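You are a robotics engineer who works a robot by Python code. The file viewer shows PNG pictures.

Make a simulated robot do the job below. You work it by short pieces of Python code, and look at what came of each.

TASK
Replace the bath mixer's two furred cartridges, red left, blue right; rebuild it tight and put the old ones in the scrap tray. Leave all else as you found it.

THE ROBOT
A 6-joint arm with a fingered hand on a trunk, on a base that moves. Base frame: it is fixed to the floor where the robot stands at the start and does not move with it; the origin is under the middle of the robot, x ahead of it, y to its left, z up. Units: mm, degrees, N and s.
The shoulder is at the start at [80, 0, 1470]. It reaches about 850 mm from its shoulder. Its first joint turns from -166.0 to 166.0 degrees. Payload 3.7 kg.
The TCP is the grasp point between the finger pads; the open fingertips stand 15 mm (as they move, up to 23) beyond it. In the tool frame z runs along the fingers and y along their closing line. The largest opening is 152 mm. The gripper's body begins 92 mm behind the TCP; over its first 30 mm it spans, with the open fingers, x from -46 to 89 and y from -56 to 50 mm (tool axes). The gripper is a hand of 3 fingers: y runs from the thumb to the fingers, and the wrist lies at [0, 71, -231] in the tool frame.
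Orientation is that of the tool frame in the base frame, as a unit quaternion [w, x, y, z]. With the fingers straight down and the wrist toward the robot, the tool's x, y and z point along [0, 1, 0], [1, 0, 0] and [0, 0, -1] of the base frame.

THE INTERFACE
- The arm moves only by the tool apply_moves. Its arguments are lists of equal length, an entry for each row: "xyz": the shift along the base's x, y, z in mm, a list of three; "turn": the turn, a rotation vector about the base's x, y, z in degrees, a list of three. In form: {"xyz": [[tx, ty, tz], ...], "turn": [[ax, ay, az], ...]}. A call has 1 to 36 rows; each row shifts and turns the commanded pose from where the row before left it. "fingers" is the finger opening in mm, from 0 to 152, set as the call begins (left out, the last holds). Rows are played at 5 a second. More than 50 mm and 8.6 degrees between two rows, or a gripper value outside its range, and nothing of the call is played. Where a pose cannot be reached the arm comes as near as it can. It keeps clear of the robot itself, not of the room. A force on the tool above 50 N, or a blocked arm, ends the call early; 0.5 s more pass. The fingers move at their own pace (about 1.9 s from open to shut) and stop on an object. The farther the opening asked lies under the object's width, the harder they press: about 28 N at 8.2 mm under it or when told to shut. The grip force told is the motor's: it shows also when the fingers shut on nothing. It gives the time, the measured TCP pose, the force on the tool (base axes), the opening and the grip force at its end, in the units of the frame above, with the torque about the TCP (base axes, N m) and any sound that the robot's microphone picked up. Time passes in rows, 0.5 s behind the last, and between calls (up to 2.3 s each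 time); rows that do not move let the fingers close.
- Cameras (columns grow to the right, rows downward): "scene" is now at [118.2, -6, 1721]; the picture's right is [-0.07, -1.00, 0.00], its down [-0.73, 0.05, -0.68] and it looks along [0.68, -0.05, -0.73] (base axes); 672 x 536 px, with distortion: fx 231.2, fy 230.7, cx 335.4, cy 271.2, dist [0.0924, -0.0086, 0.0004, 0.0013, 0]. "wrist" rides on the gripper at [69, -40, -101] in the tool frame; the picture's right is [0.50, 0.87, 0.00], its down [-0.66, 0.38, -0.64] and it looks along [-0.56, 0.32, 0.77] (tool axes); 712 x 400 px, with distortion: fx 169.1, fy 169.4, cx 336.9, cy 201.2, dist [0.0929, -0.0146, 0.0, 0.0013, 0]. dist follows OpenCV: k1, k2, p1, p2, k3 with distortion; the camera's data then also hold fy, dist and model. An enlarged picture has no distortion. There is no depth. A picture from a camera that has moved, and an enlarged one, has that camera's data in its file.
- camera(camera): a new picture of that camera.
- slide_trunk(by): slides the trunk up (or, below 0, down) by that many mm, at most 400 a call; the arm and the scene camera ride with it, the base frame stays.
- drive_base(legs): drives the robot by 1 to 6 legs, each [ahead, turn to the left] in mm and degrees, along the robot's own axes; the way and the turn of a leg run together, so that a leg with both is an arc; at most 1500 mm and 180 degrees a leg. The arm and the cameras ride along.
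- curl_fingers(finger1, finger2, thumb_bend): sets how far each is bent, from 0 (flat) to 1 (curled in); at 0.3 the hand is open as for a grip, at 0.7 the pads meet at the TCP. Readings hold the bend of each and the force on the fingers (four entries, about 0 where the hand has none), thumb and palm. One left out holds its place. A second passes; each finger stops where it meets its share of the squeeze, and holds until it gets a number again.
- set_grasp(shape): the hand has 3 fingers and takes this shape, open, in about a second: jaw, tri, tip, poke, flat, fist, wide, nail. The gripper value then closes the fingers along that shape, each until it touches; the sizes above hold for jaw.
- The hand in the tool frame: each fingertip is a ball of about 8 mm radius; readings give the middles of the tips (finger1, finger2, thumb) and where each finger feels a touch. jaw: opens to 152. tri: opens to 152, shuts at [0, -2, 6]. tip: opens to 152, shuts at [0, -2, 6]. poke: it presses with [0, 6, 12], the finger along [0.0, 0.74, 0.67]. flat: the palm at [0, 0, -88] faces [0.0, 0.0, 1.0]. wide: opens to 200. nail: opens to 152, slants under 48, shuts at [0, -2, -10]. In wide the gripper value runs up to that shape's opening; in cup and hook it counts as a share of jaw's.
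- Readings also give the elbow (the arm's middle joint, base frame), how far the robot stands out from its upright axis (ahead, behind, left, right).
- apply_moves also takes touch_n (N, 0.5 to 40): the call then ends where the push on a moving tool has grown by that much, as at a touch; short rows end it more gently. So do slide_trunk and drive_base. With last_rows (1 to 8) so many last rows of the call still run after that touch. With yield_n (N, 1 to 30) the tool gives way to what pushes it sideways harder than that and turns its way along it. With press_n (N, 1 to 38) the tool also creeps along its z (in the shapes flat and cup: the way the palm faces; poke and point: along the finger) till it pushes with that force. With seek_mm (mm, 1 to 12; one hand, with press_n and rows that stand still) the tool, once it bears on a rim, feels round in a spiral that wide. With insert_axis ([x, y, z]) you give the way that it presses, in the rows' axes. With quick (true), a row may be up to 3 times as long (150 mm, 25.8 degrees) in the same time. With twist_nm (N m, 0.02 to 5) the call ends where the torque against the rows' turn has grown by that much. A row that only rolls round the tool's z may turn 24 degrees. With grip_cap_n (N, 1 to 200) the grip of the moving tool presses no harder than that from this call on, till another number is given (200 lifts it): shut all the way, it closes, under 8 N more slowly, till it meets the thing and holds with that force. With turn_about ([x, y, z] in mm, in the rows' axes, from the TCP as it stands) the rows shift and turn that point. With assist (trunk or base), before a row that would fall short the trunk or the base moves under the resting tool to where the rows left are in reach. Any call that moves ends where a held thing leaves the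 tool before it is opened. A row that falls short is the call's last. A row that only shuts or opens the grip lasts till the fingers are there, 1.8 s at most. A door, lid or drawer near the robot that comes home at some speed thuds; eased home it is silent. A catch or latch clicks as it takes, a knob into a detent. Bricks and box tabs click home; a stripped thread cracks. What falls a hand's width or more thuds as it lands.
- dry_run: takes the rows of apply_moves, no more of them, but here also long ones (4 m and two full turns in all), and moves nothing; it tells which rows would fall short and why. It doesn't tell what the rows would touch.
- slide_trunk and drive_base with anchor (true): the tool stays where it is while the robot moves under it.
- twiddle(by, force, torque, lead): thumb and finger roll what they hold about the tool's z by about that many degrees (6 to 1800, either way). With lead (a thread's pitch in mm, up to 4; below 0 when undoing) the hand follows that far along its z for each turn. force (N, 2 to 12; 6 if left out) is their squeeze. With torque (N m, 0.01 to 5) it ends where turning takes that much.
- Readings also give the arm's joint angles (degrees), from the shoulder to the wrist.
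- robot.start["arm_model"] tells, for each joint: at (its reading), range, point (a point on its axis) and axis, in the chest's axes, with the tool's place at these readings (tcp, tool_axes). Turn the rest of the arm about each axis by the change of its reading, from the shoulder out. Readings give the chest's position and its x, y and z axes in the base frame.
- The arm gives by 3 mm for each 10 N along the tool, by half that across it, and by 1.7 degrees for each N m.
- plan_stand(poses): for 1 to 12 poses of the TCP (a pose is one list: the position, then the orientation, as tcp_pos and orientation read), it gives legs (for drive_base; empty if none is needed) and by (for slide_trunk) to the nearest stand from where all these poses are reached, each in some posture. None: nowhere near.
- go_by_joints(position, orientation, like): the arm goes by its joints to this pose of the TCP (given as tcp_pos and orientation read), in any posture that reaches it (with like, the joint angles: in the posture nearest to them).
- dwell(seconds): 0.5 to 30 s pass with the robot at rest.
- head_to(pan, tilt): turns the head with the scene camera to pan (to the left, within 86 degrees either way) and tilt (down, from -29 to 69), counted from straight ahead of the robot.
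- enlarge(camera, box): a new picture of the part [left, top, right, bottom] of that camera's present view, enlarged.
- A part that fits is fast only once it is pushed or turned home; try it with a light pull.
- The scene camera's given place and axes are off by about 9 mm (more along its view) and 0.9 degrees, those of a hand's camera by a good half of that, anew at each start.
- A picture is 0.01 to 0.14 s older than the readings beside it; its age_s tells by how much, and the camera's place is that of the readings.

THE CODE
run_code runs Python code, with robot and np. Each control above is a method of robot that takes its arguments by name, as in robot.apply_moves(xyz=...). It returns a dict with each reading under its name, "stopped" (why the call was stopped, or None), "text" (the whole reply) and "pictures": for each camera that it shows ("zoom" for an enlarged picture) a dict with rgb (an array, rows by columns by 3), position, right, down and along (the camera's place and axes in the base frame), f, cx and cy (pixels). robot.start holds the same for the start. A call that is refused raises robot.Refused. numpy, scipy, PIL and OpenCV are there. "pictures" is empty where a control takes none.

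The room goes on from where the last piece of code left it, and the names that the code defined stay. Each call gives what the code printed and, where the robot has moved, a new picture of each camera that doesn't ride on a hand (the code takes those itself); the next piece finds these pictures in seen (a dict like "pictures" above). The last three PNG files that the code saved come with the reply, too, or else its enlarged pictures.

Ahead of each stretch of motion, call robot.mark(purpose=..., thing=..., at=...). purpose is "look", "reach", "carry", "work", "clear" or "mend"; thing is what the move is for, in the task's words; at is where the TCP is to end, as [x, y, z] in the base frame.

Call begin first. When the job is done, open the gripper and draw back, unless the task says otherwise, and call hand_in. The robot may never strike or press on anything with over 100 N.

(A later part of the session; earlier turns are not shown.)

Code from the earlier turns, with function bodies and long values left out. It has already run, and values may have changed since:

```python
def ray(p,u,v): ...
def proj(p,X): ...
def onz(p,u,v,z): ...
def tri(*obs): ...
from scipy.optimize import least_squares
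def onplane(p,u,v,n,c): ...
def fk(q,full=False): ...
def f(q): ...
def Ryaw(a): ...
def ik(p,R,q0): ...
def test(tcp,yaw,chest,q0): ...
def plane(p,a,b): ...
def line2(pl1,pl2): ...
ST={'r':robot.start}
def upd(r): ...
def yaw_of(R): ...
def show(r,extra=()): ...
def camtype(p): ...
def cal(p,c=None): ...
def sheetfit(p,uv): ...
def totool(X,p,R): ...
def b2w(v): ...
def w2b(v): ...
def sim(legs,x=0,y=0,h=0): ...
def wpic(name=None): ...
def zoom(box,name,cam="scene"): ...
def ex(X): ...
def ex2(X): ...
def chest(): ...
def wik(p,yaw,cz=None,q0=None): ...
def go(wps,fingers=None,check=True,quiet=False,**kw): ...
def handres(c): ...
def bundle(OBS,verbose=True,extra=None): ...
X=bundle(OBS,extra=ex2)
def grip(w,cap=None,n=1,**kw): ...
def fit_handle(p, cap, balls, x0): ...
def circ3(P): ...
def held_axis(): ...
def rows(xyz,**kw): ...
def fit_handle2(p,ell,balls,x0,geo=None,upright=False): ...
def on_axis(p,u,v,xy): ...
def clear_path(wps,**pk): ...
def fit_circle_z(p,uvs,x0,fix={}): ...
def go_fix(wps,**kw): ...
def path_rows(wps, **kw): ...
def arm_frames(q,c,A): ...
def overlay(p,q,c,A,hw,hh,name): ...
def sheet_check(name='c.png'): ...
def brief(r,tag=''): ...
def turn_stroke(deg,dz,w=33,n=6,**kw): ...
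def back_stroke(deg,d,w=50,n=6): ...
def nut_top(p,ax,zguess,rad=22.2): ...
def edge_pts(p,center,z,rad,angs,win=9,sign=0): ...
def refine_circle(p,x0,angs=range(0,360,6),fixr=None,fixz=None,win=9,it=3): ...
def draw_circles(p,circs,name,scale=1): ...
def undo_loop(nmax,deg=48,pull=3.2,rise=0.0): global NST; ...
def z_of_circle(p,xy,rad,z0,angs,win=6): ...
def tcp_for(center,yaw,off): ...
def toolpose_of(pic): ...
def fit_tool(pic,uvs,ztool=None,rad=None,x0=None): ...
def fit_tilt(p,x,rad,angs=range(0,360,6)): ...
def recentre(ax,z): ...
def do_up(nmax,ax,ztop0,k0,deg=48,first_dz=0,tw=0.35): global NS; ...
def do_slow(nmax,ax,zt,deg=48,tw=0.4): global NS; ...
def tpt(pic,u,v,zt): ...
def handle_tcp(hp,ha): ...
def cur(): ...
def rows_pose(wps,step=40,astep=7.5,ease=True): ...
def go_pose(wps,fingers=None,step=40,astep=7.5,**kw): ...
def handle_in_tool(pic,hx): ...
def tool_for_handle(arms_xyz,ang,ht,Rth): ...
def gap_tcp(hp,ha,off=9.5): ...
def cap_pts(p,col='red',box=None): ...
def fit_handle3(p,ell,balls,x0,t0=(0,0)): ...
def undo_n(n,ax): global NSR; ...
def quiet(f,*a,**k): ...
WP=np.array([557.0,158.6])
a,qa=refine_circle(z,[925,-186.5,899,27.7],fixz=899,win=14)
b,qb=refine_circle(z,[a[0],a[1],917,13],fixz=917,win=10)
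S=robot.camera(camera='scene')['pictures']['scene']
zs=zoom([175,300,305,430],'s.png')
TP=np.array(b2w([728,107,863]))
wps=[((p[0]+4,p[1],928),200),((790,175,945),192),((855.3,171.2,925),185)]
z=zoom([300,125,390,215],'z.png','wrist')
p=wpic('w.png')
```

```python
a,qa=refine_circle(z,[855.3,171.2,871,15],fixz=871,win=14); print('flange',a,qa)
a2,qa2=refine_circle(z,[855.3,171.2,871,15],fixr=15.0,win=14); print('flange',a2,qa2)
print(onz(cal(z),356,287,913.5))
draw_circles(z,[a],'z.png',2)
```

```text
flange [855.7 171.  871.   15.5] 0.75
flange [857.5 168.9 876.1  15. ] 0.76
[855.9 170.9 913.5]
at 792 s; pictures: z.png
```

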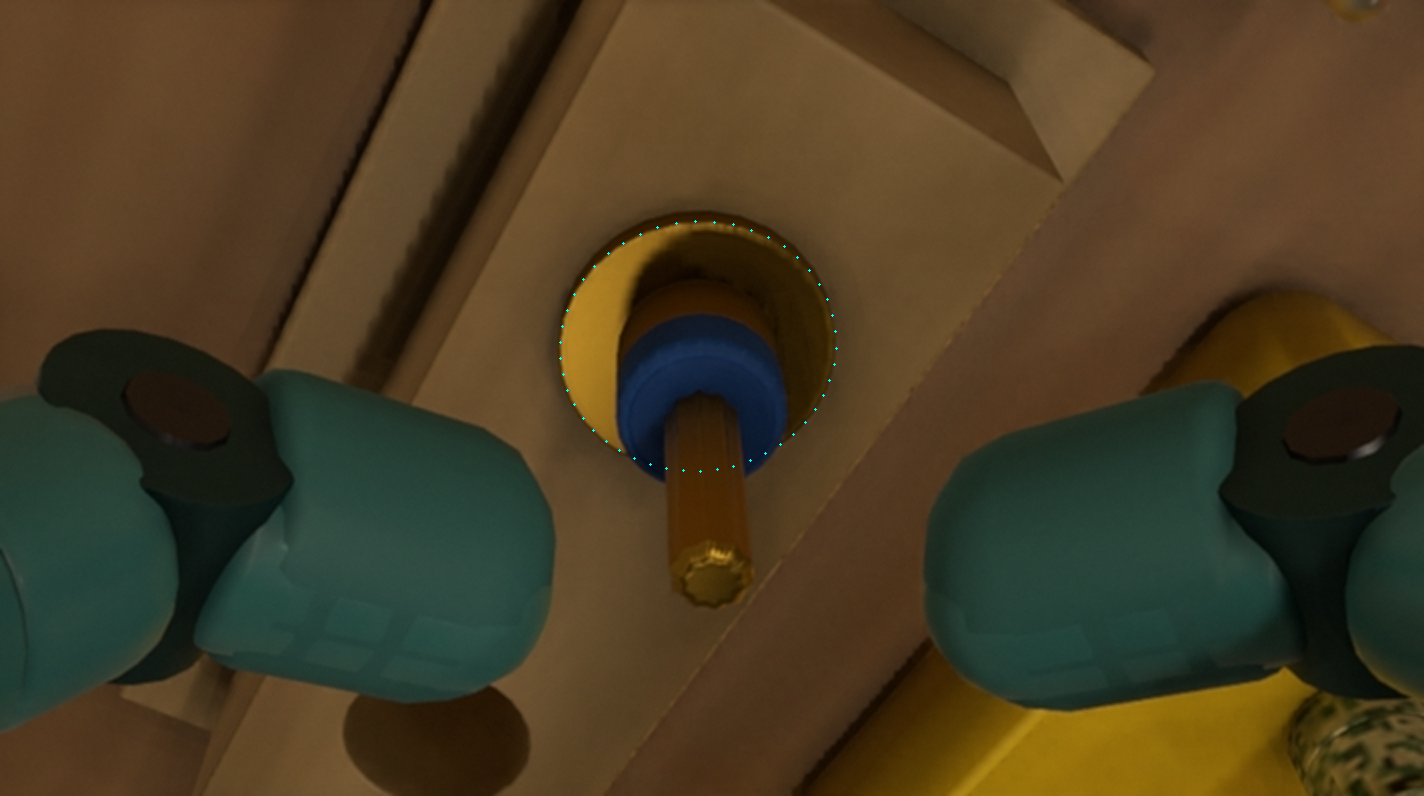

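```python
go([((855.7,170.6,900),185),((855.7,170.6,872),185)],step=12,touch_n=4)
z=zoom([290,130,400,240],'z0.png','wrist')
p=cur()[0]; d=np.r_[855.7,171,872]-p; d=np.where(np.abs(d)>0.8,0.6*d,0)
print(d)
rows([d]+[[0,0,0]]*4,fingers=10,grip_cap_n=12)
print(held_axis())
z=zoom([290,130,400,240],'z.png','wrist')
```

```text
t 794.1 tcp [855.5 172.8 870.6] yaw -175.1 tilt 0.1 F [0.7, -0.5, 0.5] M [0.0, -0.02, 0.01] w 33.6 g 0.1 stop None
   q [-31.0, 52.7, 0.0, 43.9, -21.9, -62.7, -144.6] chest [255.6, -170.8, 1286.4] tips [[21.7, 12.5, -10.0], [-21.6, 13.5, -10.4], [-0.2, -25.2, -9.7]] ff [0.0, 0.0, 0.0, 0.0, 0.1, 0.1]
   > joints allow a turn about the tool's z of: [20.0, -20.0]
[ 0.  -1.1  0.8]
t 795.6 tcp [856.1 171.7 871.4] yaw -175.1 tilt 0.1 F [0.4, -0.7, 0.3] M [-0.02, -0.02, -0.02] w 16.4 g 8.4 stop None
   q [-30.9, 52.5, 0.0, 44.2, -21.8, -62.8, -144.7] chest [255.6, -170.8, 1286.4] tips [[13.6, 8.1, -11.5], [-13.1, 7.0, -11.6], [0.5, -14.5, -10.8]] ff [6.0, 5.6, 0.0, 0.0, 5.7, 0.1]
   > mean force: [-0.02, 0.05, 0.24]
   > touch: [[6.7, 5.2, -9.9], [-6.5, 4.2, -11.2], [0.0, -9.1, -11.3]]
   > joints allow a turn about the tool's z of: [20.0, -20.0]
(array([855.6, 171.1, 882.7]), array([0.5, 0.6]), np.float64(15.07507302996903))
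at 796 s; pictures: scene, z0.png, z.png
```

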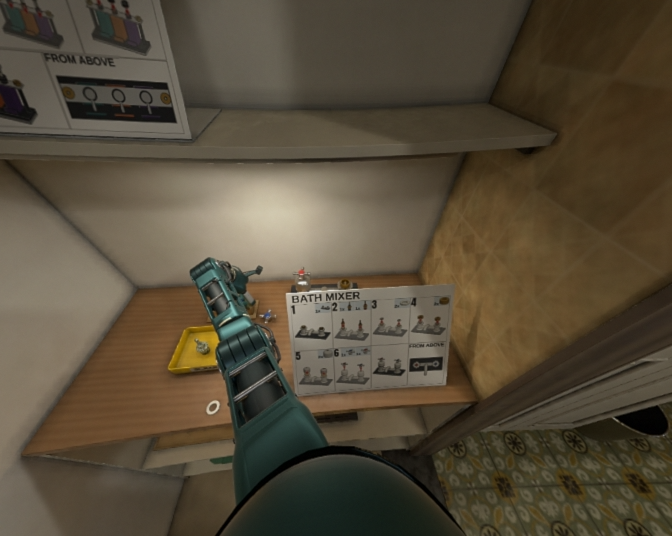

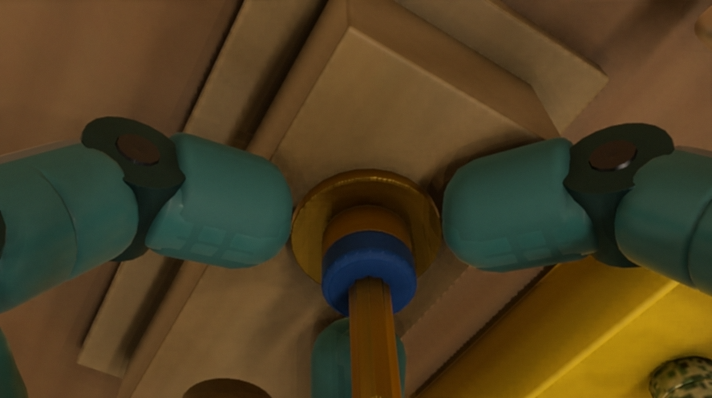

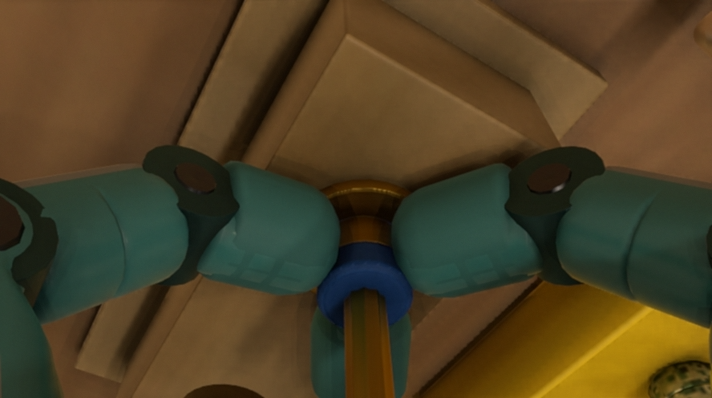

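```python
robot.mark(purpose='carry',thing='new blue cartridge',at=[925,-187,918])
rows([[0,0,3],[0,0,6],[0,0,9],[0,0,10],[0,0,12]],grip_cap_n=24)
z=zoom([290,130,400,240],'z0.png','wrist')
if ST['r']['stopped'] is None and ST['r']['gripper_width']>13:
    show(robot.slide_trunk(by=104))
z=zoom([290,130,400,240],'z.png','wrist')
print(held_axis())
```

```text
t 797.0 tcp [855.9 171.6 912. ] yaw -175.1 tilt 0.1 F [-0.5, -1.0, -1.6] M [0.0, -0.01, -0.02] w 15.0 g 17.1 stop None
   q [-30.9, 53.1, 0.0, 51.7, -20.6, -70.3, -147.9] chest [255.6, -170.8, 1286.4] tips [[13.2, 6.5, -10.7], [-13.1, 7.0, -11.6], [0.5, -14.5, -10.8]] ff [13.2, 13.1, 0.0, 0.0, 12.5, 0.0]
   > touch: [[6.8, 4.8, -8.2], [-6.7, 4.5, -8.1], [-0.1, -8.5, -9.2]]
   > joints allow a turn about the tool's z of: [30.0, -20.0]
t 798.9 tcp [ 855.8  171.3 1013.1] yaw -175.1 tilt 0.1 F [-0.3, -0.4, -0.5] M [0.03, -0.04, -0.02] w 15.0 g 16.4 stop None
   q [-30.9, 53.1, 0.0, 51.4, -20.6, -70.2, -147.7] chest [256.2, -170.3, 1389.8] tips [[13.2, 6.5, -10.7], [-13.1, 7.0, -11.6], [0.5, -14.5, -10.8]] ff [13.1, 13.0, 0.0, 0.0, 12.5, 0.0]
   > touch: [[7.3, 5.0, -8.4], [-7.3, 4.8, -8.3], [0.1, -9.4, -8.7]]
(array([ 855.6,  171.3, 1024.1]), array([-0.1,  0.2]), np.float64(14.699069913896432))
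at 799 s; pictures: scene, z0.png, z.png
```

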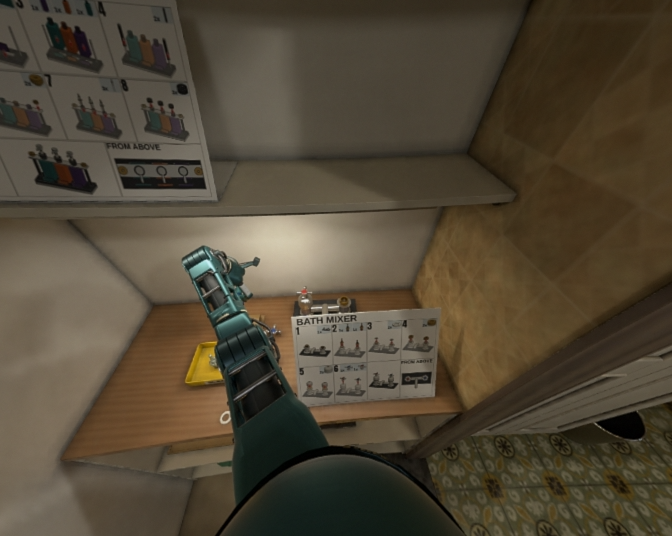

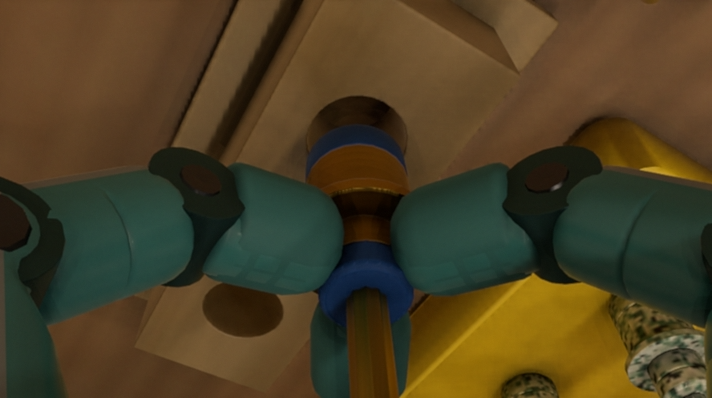

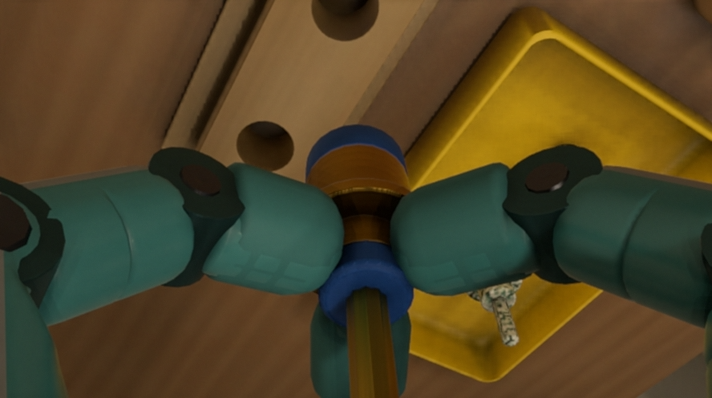

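```python
wps=[(b2w([855,-40,1020]),168),(b2w([862,-165,1020]),153),(b2w([895,-262,998]),145),((925.4,-187,960),144)]
clear_path(wps)
go(wps)
z=zoom([305,115,395,205],'z0.png','wrist')
a,qa=refine_circle(z,[925,-186.5,899,27.7],fixz=899,win=14,angs=range(0,360,6)); print('body flange',a,qa)
b,qb=refine_circle(z,[925.5,-187.3,917,13.2],fixz=917,fixr=13.2,win=8); print('bore',b,qb)
p,R=cur(); ax,c,rad=held_axis(); print(ax,c)
bot=p+R@np.r_[c,31]
print('bottom',bot)
draw_circles(z,[a,b,np.r_[bot,12.3]],'z.png',2)
```

```text
max ik err 0.0 min clearance 72.0 80.0 q end [   3.3   45.8    0.    54.9  -25.   -69.1 -139.7]
t 801.7 tcp [ 926.4 -186.5  961.7] yaw 144.4 tilt 0.3 F [-0.4, 0.4, -1.6] M [0.02, -0.03, -0.02] w 15.0 g 16.4 stop None
   q [3.2, 45.7, 0.0, 55.5, -24.9, -69.4, -140.3] chest [256.2, -170.0, 1389.8] tips [[13.2, 6.5, -10.7], [-13.1, 7.0, -11.6], [0.5, -14.5, -10.8]] ff [13.0, 13.2, 0.0, 0.0, 11.7, 0.0]
   > touch: [[7.4, 4.8, -8.2], [-5.9, 4.8, -7.6], [-0.6, -9.7, -8.1]]
   > joints allow a turn about the tool's z of: [40.0, -20.0]
body flange [ 925.3 -185.6  899.    27.8] 0.88
bore [ 925.2 -187.1  917.    13.2] 0.76
[ 926.3 -186.3  972.7] [-0.1  0.2]
bottom [ 926.3 -186.5  930.7]
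at 802 s; pictures: scene, z0.png, z.png
```

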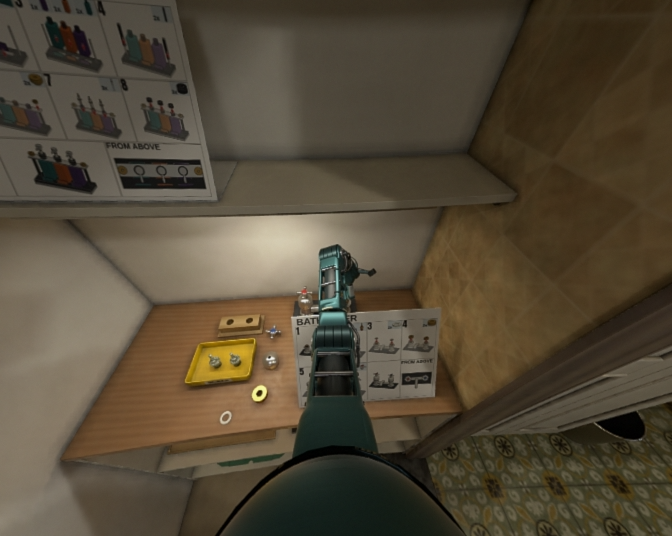

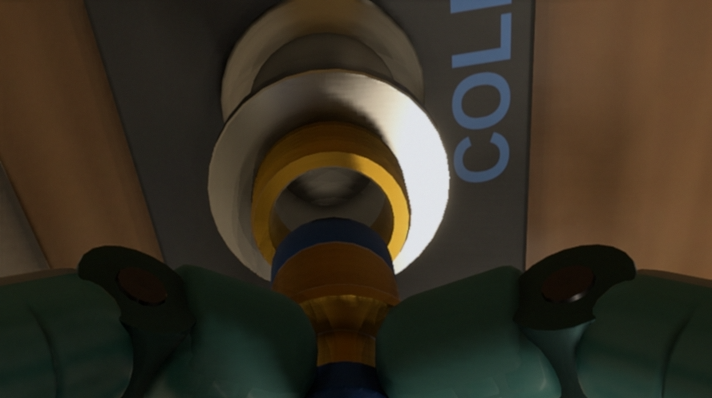

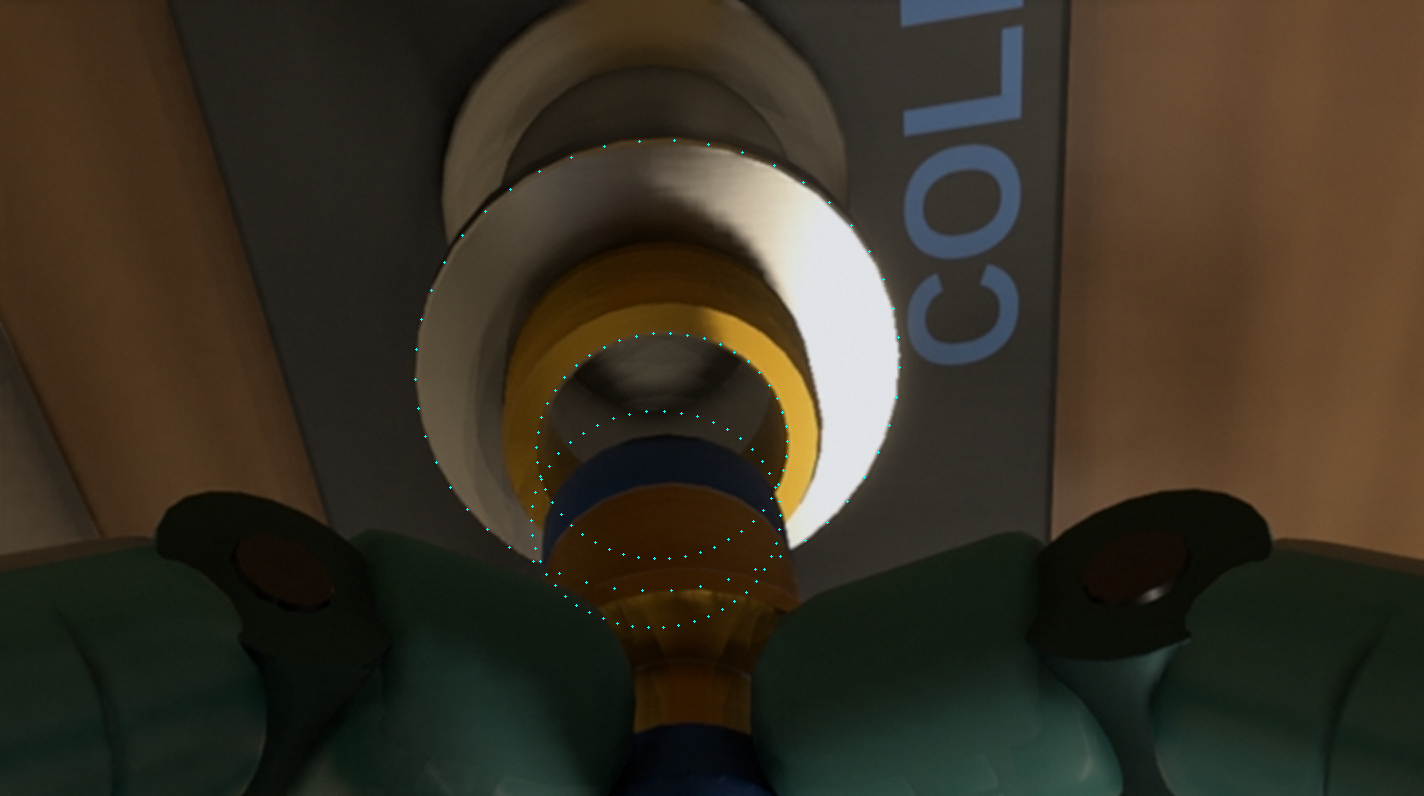

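```python
c_=cal(z)
pts=np.array([(545,535),(560,487),(590,457),(630,439),(668,434),(706,440),(745,462),(772,494),(783,530)])/2
for zz in (929,931,933,935):
    P=np.array([onz(c_,u,v,zz)[:2] for u,v in pts])
    s=least_squares(lambda q:np.linalg.norm(P-q[:2],axis=1)-q[2],[925,-187,12]); print(zz,s.x,np.abs(s.fun).max().round(2))
cam=np.array(z['position']); print(cam)
```

```text
929 [ 925.6 -183.3   12. ] 0.12
931 [ 925.6 -184.6   11.8] 0.12
933 [ 925.6 -185.8   11.6] 0.11
935 [ 925.6 -187.    11.5] 0.11
[ 918.1 -263.6 1062.8]
at 802 s; pictures: none, as the robot has not moved
```

```python
r=rows([[-0.3,-0.4,-4],[-0.3,-0.4,-4]]+[[0,0,-4.5]]*9,touch_n=4)
z=zoom([290,130,400,240],'z.png','wrist')
print(held_axis())
```

```text
t 804.6 tcp [ 924.8 -186.6  917.5] yaw 144.5 tilt 0.3 F [0.6, 0.1, 0.6] M [0.03, -0.01, -0.03] w 15.0 g 17.3 stop stopped in row 11: the force on the tool changed by as much as was asked; the commanded pose now lies on the row's line, as far along as the tool got
   q [3.3, 45.5, 0.0, 46.2, -26.8, -60.6, -135.9] chest [256.0, -170.4, 1389.8] tips [[13.2, 6.5, -10.7], [-13.1, 7.0, -11.6], [0.5, -14.5, -10.8]] ff [14.4, 14.4, 0.0, 0.0, 12.5, 0.0]
   > touch: [[6.9, 4.7, -7.2], [-7.1, 5.3, -7.1], [-0.3, -9.0, -9.0]]
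   > joints allow a turn about the tool's z of: [20.0, -20.0]
   > stopped in row 11: the force on the tool changed by as much as was asked; the commanded pose now lies on the row's line, as far along as the tool got
(array([ 924.7, -186.4,  928.5]), array([-0.1,  0.2]), np.float64(14.699069913896432))
at 805 s; pictures: scene, z.png
```

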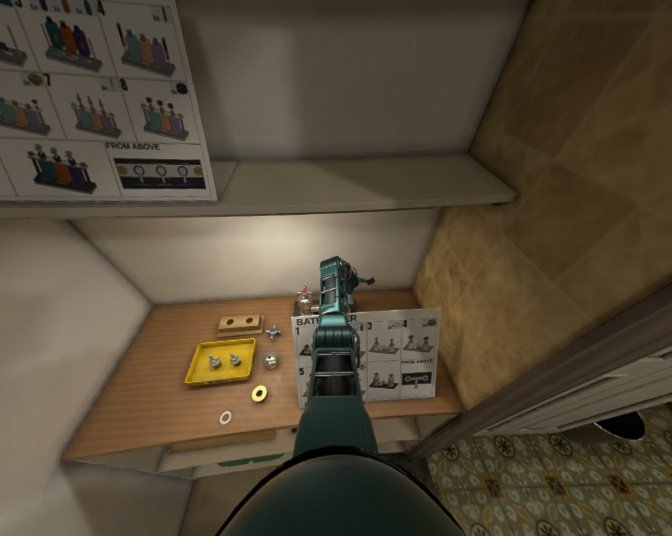

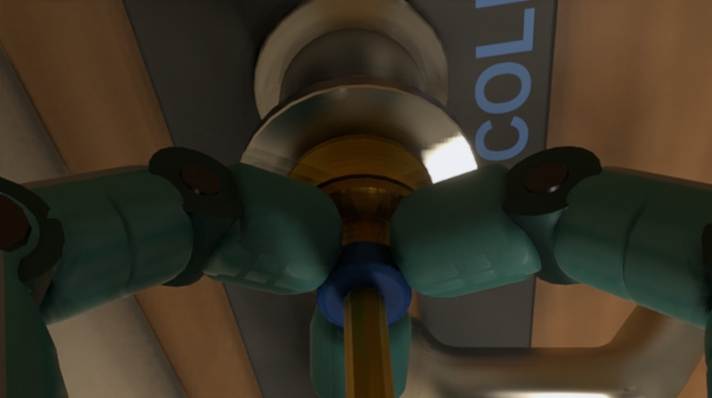

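```python
robot.mark(purpose='work',thing='new blue cartridge',at=[925,-187,917])
r=rows([[0,0,0]]*6,press_n=7)
robot.mark(purpose='clear',thing='new blue cartridge',at=[925,-187,975])
rows([[0,0,0]]*4+[[0,0,5],[0,0,12],[0,0,20],[0,0,20]],fingers=44)
z=zoom([305,115,395,205],'z0.png','wrist')
a,qa=refine_circle(z,[925,-186.5,899,27.7],fixz=899,win=14,angs=range(0,360,6)); print('body flange',a,qa)
b,qb=refine_circle(z,[925.3,-187,919,15.5],fixr=15.5,win=8); print('flange',b,qb)
draw_circles(z,[a,b],'z.png',2)
```

```text
t 806.0 tcp [ 924.6 -186.7  917.2] yaw 144.5 tilt 0.3 F [-1.3, 0.3, 5.4] M [0.06, 0.02, 0.04] w 15.1 g 17.6 stop None
   q [3.3, 45.7, 0.0, 45.5, -27.0, -60.2, -135.6] chest [256.0, -169.8, 1390.0] tips [[13.2, 6.5, -10.7], [-13.1, 7.0, -11.6], [0.5, -14.5, -10.8]] ff [16.6, 16.3, 0.0, 0.0, 13.9, 0.0]
   > mean force: [-0.56, -0.03, 4.89]
   > touch: [[7.2, 5.1, -7.3], [-6.6, 4.9, -6.0], [0.1, -8.9, -8.0]]
   > joints allow a turn about the tool's z of: [20.0, -20.0]
t 809.5 tcp [ 922.5 -186.3  970.3] yaw 144.5 tilt 0.2 F [0.2, -0.2, 0.6] M [0.01, -0.03, -0.02] w 43.1 g 0.0 stop None
   q [3.2, 44.9, 0.0, 59.1, -24.6, -71.7, -141.5] chest [255.8, -171.0, 1389.7] tips [[26.0, 14.5, -10.8], [-26.3, 15.0, -10.0], [0.3, -29.5, -10.3]] ff [0.0, 0.0, 0.1, 0.1, 0.1, 0.0]
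   > joints allow a turn about the tool's z of: [40.0, -20.0]
body flange [ 923.9 -186.8  899.    27.7] 0.91
flange [ 924.  -187.7  919.    15.5] 0.75
at 809 s; pictures: scene, z0.png, z.png
```

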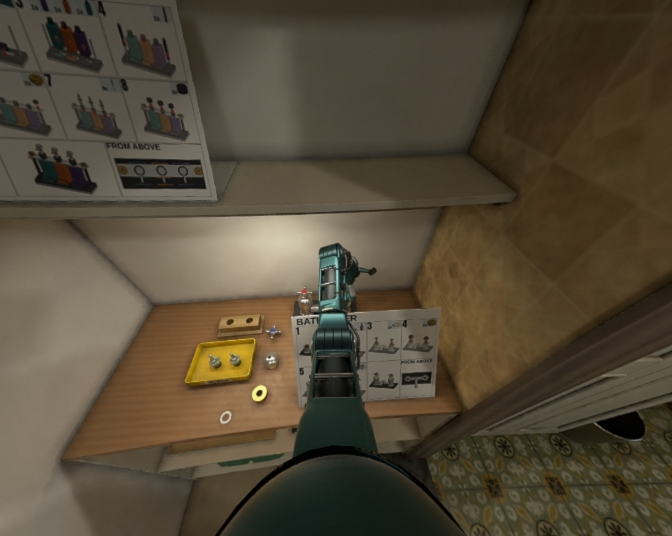

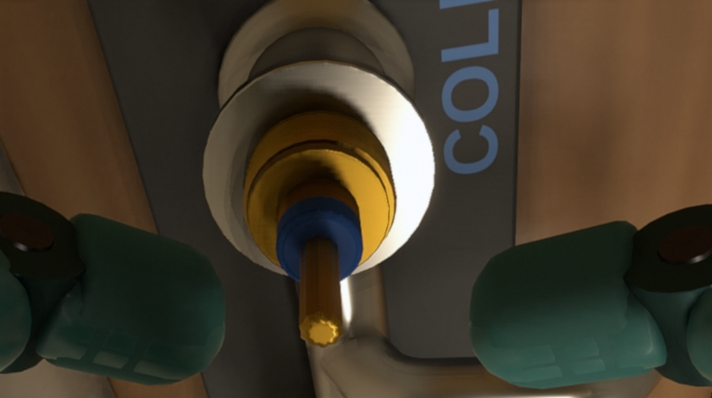

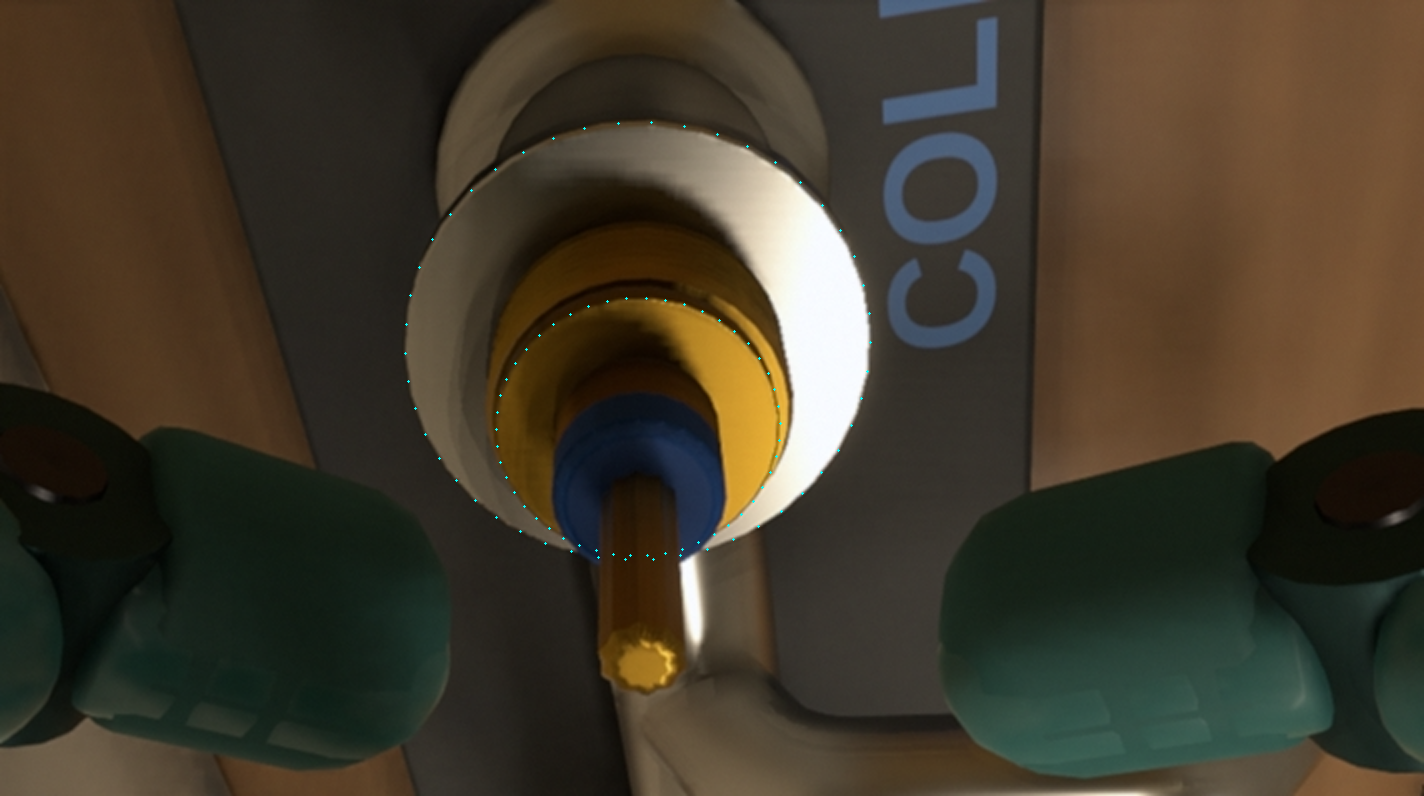

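```python
robot.mark(purpose='reach',thing='right washer',at=[557,158.6,828])
wps=[(b2w([893,-250,1000]),146),(b2w([865,-165,1010]),152),(b2w([815,-20,1000]),167),(b2w([700,25,950]),185),(np.r_[WP,880],203),(np.r_[WP,842],205)]
clear_path(wps)
go(wps)
z=zoom([290,130,400,240],'z0.png','wrist')
w,qw=refine_circle(z,[557,158.6,833.5,15.5],fixz=833.5,win=20); print(w,qw)
draw_circles(z,[w],'z.png')
print(held_axis())
```

```text
max ik err 0.0 min clearance 76.0 82.0 q end [ -56.5    5.7    0.    96.1  -24.2  -69.6 -141.4]
t 813.5 tcp [557.9 158.5 841.5] yaw -155.5 tilt 0.2 F [-0.2, -0.3, 0.0] M [0.01, 0.02, 0.0] w 43.1 g 0.1 stop None
   q [-56.3, 5.5, 0.0, 96.2, -24.3, -69.7, -141.0] chest [255.6, -170.7, 1389.7] tips [[26.0, 14.5, -10.8], [-26.3, 15.0, -10.0], [0.3, -29.5, -10.3]] ff [0.0, 0.1, 0.1, 0.0, 0.1, 0.1]
   > joints allow a turn about the tool's z of: [80.0, -20.0]
[556.1 159.2 833.5  15.5] 1.0
(array([557.5, 158.6, 851.9]), array([-0.3,  0.3]), np.float64(29.854610561111084))
at 813 s; pictures: scene, z0.png, z.png
```

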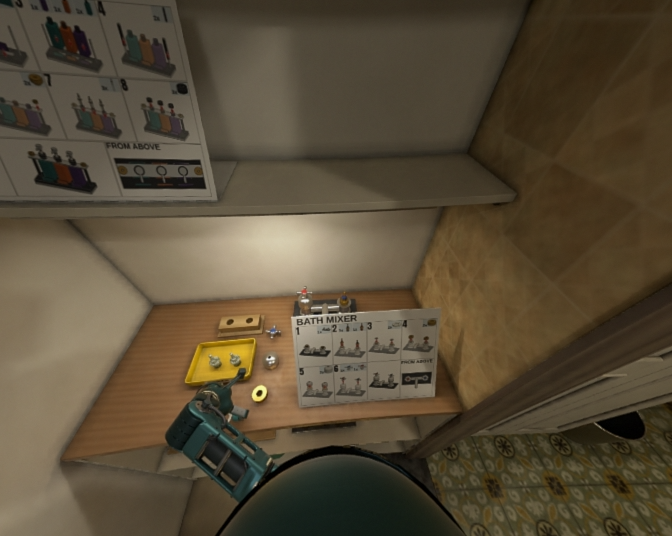

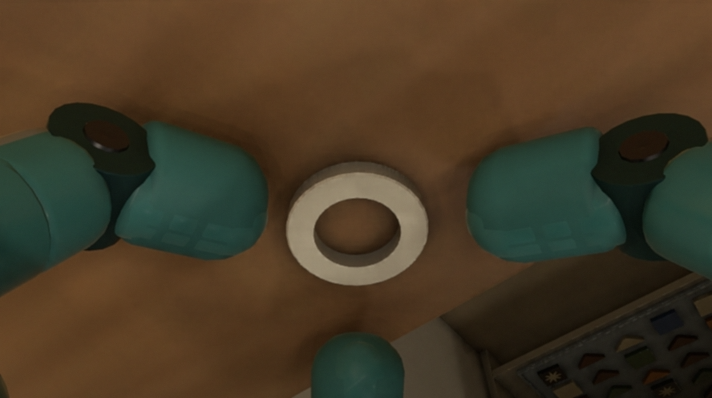

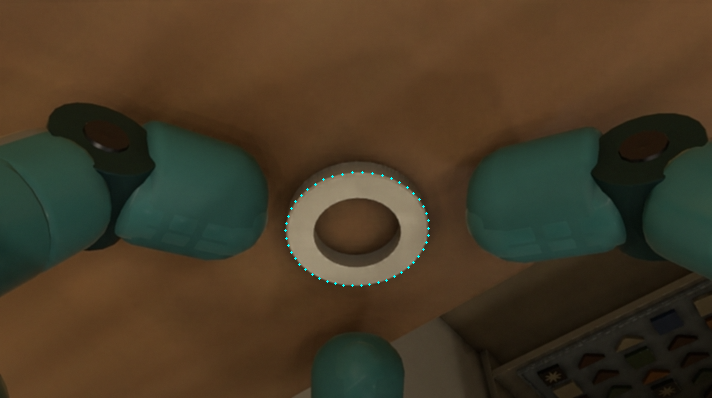

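```python
rows([[-0.7,0.3,-5.5],[-0.7,0.3,-5.5]])
rows([[0,0,0]]*6,press_n=3)
rows([[0,0,0]]*5,fingers=20,grip_cap_n=5,press_n=3)
z=zoom([290,130,400,240],'z0.png','wrist')
robot.mark(purpose='carry',thing='right washer',at=[925,-187,920])
rows([[0,0,8]]*3)
z=zoom([290,130,400,240],'z.png','wrist')
```

```text
t 814.3 tcp [556.  158.3 830.5] yaw -155.7 tilt 0.2 F [-0.4, 0.0, -0.3] M [-0.02, 0.03, 0.03] w 43.1 g 0.0 stop None
   q [-56.7, 5.4, 0.0, 94.1, -24.8, -67.9, -139.7] chest [255.8, -170.8, 1389.7] tips [[26.0, 14.5, -10.8], [-26.3, 15.0, -10.0], [0.3, -29.5, -10.3]] ff [0.0, 0.0, 0.1, 0.1, 0.1, 0.0]
   > joints allow a turn about the tool's z of: [90.0, -20.0]
t 815.9 tcp [556.6 157.8 827.2] yaw -155.7 tilt 0.2 F [-1.0, -0.5, 2.7] M [-0.01, 0.01, -0.01] w 43.5 g 0.1 stop None
   q [-56.6, 5.4, 0.0, 93.4, -24.9, -67.1, -139.4] chest [255.5, -171.1, 1389.7] tips [[26.0, 14.5, -10.8], [-26.3, 15.0, -10.0], [0.3, -29.5, -10.3]] ff [1.2, 0.7, 0.1, 0.0, 1.4, 0.1]
   > mean force: [-0.03, -0.14, 1.54]
   > touch: [[21.6, 12.2, -2.5], [-20.7, 13.3, -2.1], [0.3, -29.4, -2.2]]
   > joints allow a turn about the tool's z of: [90.0, -20.0]
t 817.2 tcp [557.  159.3 827.7] yaw -155.7 tilt 0.2 F [-0.1, 0.1, 2.3] M [-0.01, 0.0, -0.01] w 27.9 g 5.3 stop None
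   q [-56.6, 5.4, 0.0, 93.2, -25.0, -67.0, -139.3] chest [255.5, -171.3, 1389.8] tips [[18.2, 9.9, -10.3], [-17.6, 9.8, -11.1], [0.1, -21.4, -10.3]] ff [3.5, 2.4, 0.1, 0.0, 2.3, 0.0]
   > mean force: [0.24, -0.02, 2.01]
   > touch: [[13.6, 6.6, -8.6], [-13.2, 7.9, -7.3], [-0.4, -14.4, -6.7]]
   > joints allow a turn about the tool's z of: [90.0, -20.0]
t 818.3 tcp [557.1 157.4 848.5] yaw -155.7 tilt 0.3 F [-0.2, -0.6, 0.1] M [0.02, 0.0, -0.01] w 26.5 g 5.0 stop None
   q [-56.5, 5.5, 0.0, 98.0, -24.1, -71.4, -141.6] chest [255.9, -170.7, 1389.7] tips [[18.2, 9.9, -10.3], [-16.4, 9.6, -11.3], [0.1, -21.4, -10.3]] ff [2.6, 2.6, 0.1, 0.1, 3.3, 0.0]
   > touch: [[12.8, 6.9, -4.3], [-13.0, 7.9, -4.2], [0.1, -15.6, -3.6]]
   > joints allow a turn about the tool's z of: [80.0, -20.0]
at 818 s; pictures: scene, z0.png, z.png
```

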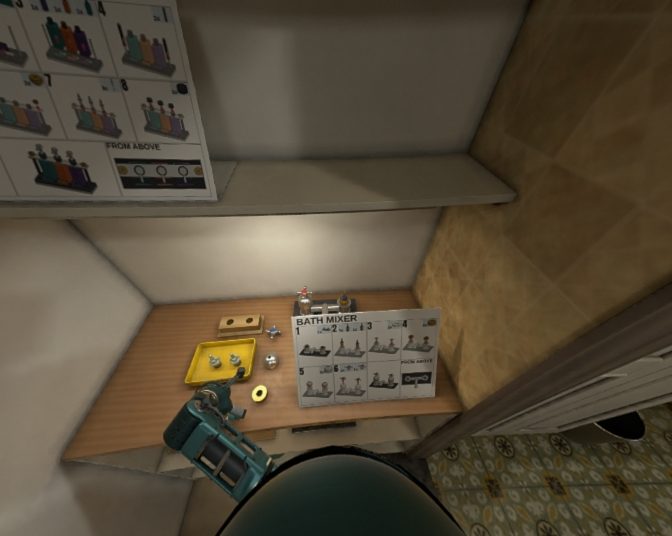

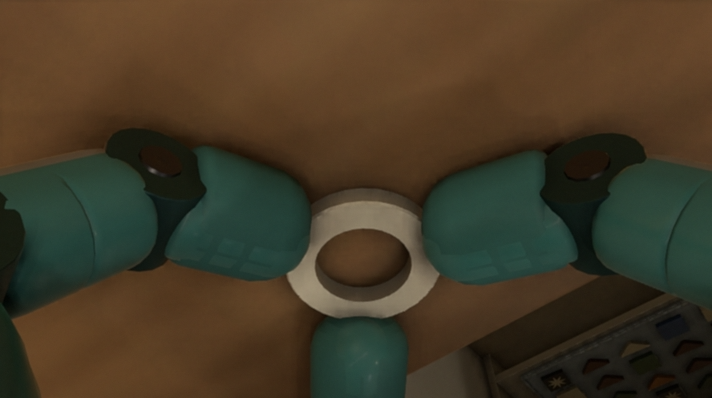

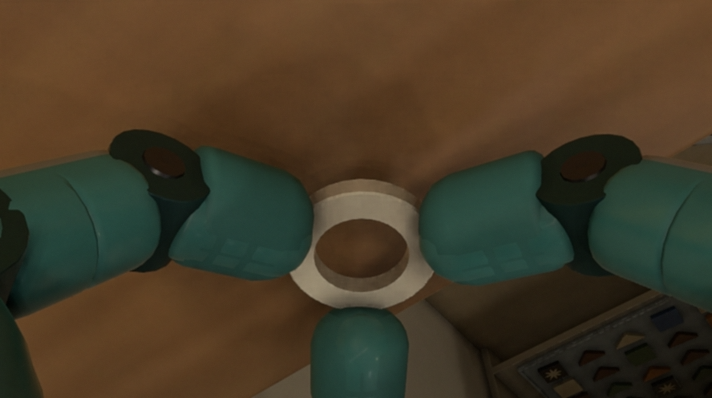

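```python
print(fit_tool(z,[(314,254),(407,254),(361,218),(361,289),(328,229),(394,229),(328,279),(394,279)],rad=9.6,x0=[0,0,-3,9.6]))
print(fit_tool(z,[(314,254),(407,254),(361,218),(361,289),(328,229),(394,229),(328,279),(394,279)],ztool=-3,x0=[0,0,-3,9.6]))
wps=[(np.r_[WP+[8,-4],890],203),(b2w([700,25,950]),185),(b2w([815,-20,1000]),167),(b2w([865,-165,1010]),152),(b2w([895,-262,997]),145),((924.6,-187.1,972),144)]
clear_path(wps)
go(wps)
z=zoom([305,130,395,220],'z.png','wrist')
```

```text
(array([-0.9,  1.1, -1.2,  9.6]), array([ 0.1, -0. ,  0. , -0.1,  0.1, -0.2, -0.1,  0.2, -0. ]))
(array([ 0.4,  0.2, -3. ,  9.4]), array([ 0.1, -0. ,  0. , -0.1,  0.1, -0.2, -0.1,  0.2, -0. ]))
max ik err 0.0 min clearance 78.0 83.0 q end [   3.3   45.9    0.    57.3  -24.6  -71.4 -140.8]
t 822.3 tcp [ 922.7 -185.9  971.9] yaw 144.4 tilt 0.2 F [0.3, -0.1, -0.4] M [-0.08, -0.03, 0.0] w 26.5 g 5.1 stop None
   q [3.1, 45.4, 0.0, 58.2, -24.5, -71.8, -141.4] chest [255.7, -170.6, 1389.7] tips [[18.2, 9.9, -10.3], [-16.4, 9.6, -11.3], [0.1, -21.4, -10.3]] ff [2.3, 2.6, 0.0, 0.1, 3.2, 0.1]
   > touch: [[13.2, 7.0, -2.6], [-12.0, 9.7, -3.3], [-1.1, -15.9, -3.1]]
   > joints allow a turn about the tool's z of: [40.0, -20.0]
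at 822 s; pictures: scene, z.png
```

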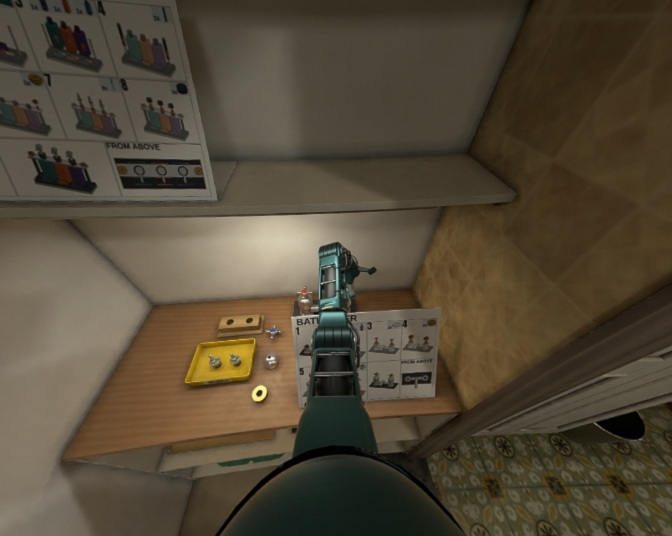

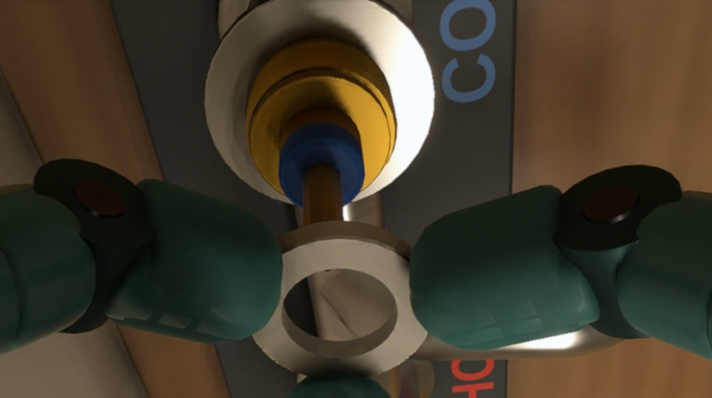

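```python
b,qb=refine_circle(z,[924,-187.7,919,15.5],fixr=15.5,fixz=919,win=10); print('flange',b,qb)
hw,_=fit_tool(z,[(283,311),(398,311),(341,269),(341,356),(300,282),(381,282),(300,343),(381,343)],ztool=-3,x0=[0,0,-3,9.6]); print(hw,_)
p,R=cur(); wc=p+R@np.r_[hw[:2],-3]; print(wc)
d=b[:2]-wc[:2]; print(d)
rows([[d[0]*.5,d[1]*.5,-5],[d[0]*.5,d[1]*.5,-6],[0,0,-8],[0,0,-8],[0,0,-6]],touch_n=2.5)
z=zoom([305,130,395,220],'z.png','wrist')
```

```text
flange [ 924.4 -187.9  919.    15.6] 0.75
[ 0.1  0.6 -3.   9.5] [ 0.1  0.1 -0.  -0.   0.1 -0.2 -0.2  0.1 -0. ]
[ 922.2 -185.6  974.9]
[ 2.2 -2.2]
t 824.1 tcp [ 925.9 -188.7  938.3] yaw 144.4 tilt 0.2 F [0.8, 0.6, -0.3] M [-0.03, -0.03, -0.03] w 25.8 g 5.2 stop None
   q [3.4, 45.5, 0.0, 50.8, -25.7, -65.0, -138.3] chest [255.8, -170.9, 1389.7] tips [[18.2, 9.9, -10.3], [-16.4, 9.6, -11.3], [0.5, -20.0, -11.1]] ff [2.4, 3.2, 0.0, 0.0, 3.1, 0.0]
   > touch: [[13.3, 7.6, -3.0], [-12.0, 8.7, -3.5], [-0.1, -16.2, -2.7]]
   > joints allow a turn about the tool's z of: [30.0, -20.0]
at 824 s; pictures: scene, z.png
```

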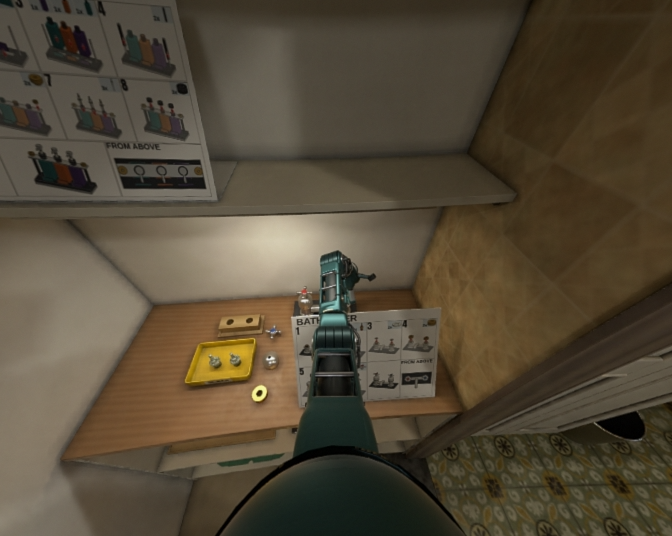

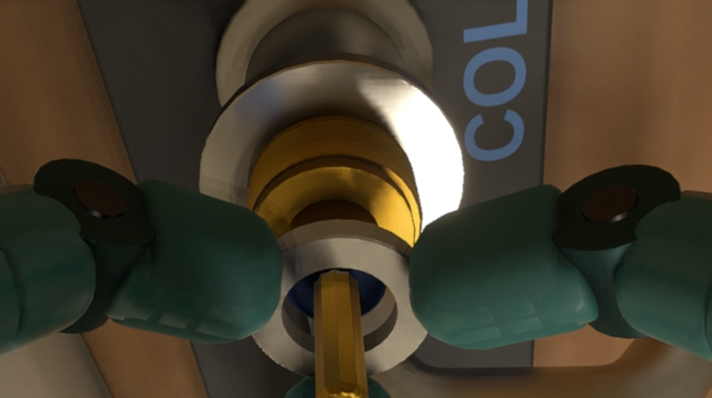

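```python
a,qa=refine_circle(z,[924.4,-186.8,899,27.7],fixz=899,win=14); print('body flange',a,qa)
c_=cal(z)
print('stem base near edge',onz(c_,336,270,931), 'neck top edges',onz(c_,287,296,931),onz(c_,386,296,931))
P=np.array([onz(c_,u,v,919)[:2] for u,v in [(257,208),(275,185),(300,171),(333,166),(365,172),(392,191),(410,218),(416,240)]])
s=least_squares(lambda q:np.linalg.norm(P-q[:2],axis=1)-q[2],[925,-187,15.5]); print('flange',s.x,np.abs(s.fun).max())
hw,_=fit_tool(z,[(283,310),(398,310),(341,268),(300,281),(381,281),(298,340),(381,342)],ztool=-3,x0=[0,0,-3,9.6]); print(hw,_)
p,R=cur(); wc=p+R@np.r_[hw[:2],-3]; print(wc)
```

```text
body flange [ 925.2 -186.4  899.    27.7] 0.84
stem base near edge [ 925.  -189.1  931. ] neck top edges [ 934.2 -184.   931. ] [ 916.4 -182.4  931. ]
flange [ 925.8 -187.    15.8] 0.428173769088783
[ 0.2  0.5 -3.   9.5] [ 0.1  0.1 -0.   0.1 -0.2 -0.2  0.1 -0. ]
[ 925.4 -188.6  941.3]
at 824 s; pictures: none, as the robot has not moved
```

```python
r=rows([[0,0.8,-1],[0,0.8,-1.5]]+[[0,0,-2.5]]*8,touch_n=2)
z=zoom([305,130,395,220],'z.png','wrist')
```

```text
t 826.8 tcp [ 926.6 -187.1  920.9] yaw 144.5 tilt 0.2 F [0.2, -0.1, 1.0] M [0.01, 0.0, 0.0] w 25.8 g 5.0 stop stopped in row 10: the force on the tool changed by as much as was asked; the commanded pose now lies on the row's line, as far along as the tool got
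   q [3.2, 46.1, 0.0, 45.5, -26.9, -60.8, -135.8] chest [255.4, -170.9, 1389.7] tips [[18.2, 9.9, -10.3], [-16.4, 9.6, -11.3], [0.5, -20.0, -11.1]] ff [3.2, 3.8, 0.1, 0.0, 4.0, 0.1]
   > touch: [[12.9, 7.4, -3.7], [-13.0, 7.8, -3.8], [0.0, -15.7, -2.9]]
   > joints allow a turn about the tool's z of: [20.0, -20.0]
   > stopped in row 10: the force on the tool changed by as much as was asked; the commanded pose now lies on the row's line, as far along as the tool got
at 827 s; pictures: scene, z.png
```

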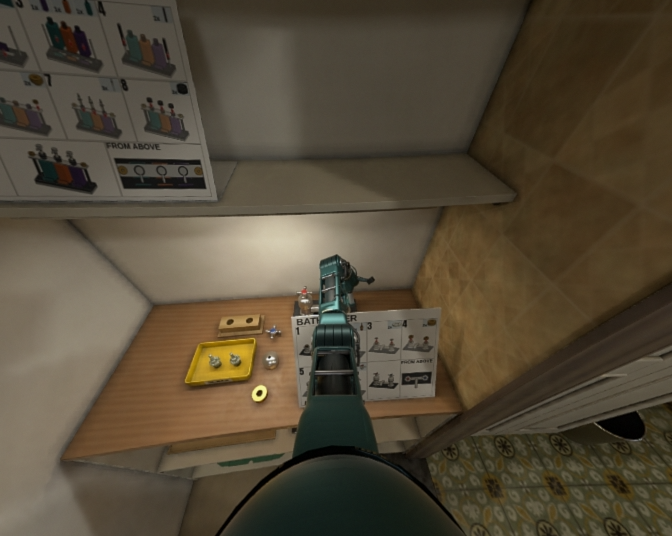

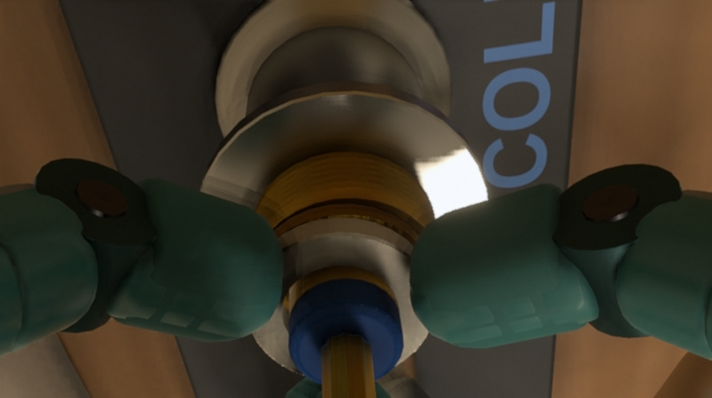

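```python
robot.mark(purpose='clear',thing='right washer',at=[925,-187,975])
rows([[0,0,0]]*4+[[0,0,5],[0,0,12],[0,0,18],[0,0,18]],fingers=44)
z=zoom([305,115,395,205],'z0.png','wrist')
a,qa=refine_circle(z,[925,-186.5,899,27.7],fixz=899,win=14,angs=range(0,360,6)); print('body flange',a,qa)
b,qb=refine_circle(z,[a[0],a[1]-0.3,923,15.6],fixr=15.6,win=6); print('washer',b,qb)
draw_circles(z,[a,b],'z.png',2)
```

```text
t 829.7 tcp [ 925.5 -188.1  972. ] yaw 144.5 tilt 0.3 F [-0.3, -0.6, 0.6] M [0.02, 0.0, 0.04] w 41.6 g 0.1 stop None
   q [3.4, 45.9, 0.0, 57.3, -24.5, -71.2, -141.4] chest [255.7, -170.9, 1389.7] tips [[25.9, 14.6, -10.1], [-25.4, 15.2, -10.3], [-0.1, -30.2, -10.7]] ff [0.0, 0.0, 0.1, 0.0, 0.1, 0.0]
   > joints allow a turn about the tool's z of: [40.0, -20.0]
body flange [ 924.6 -185.9  899.    27.9] 0.86
washer [ 925.2 -186.6  924.6   15.6] 0.76
at 830 s; pictures: scene, z0.png, z.png
```

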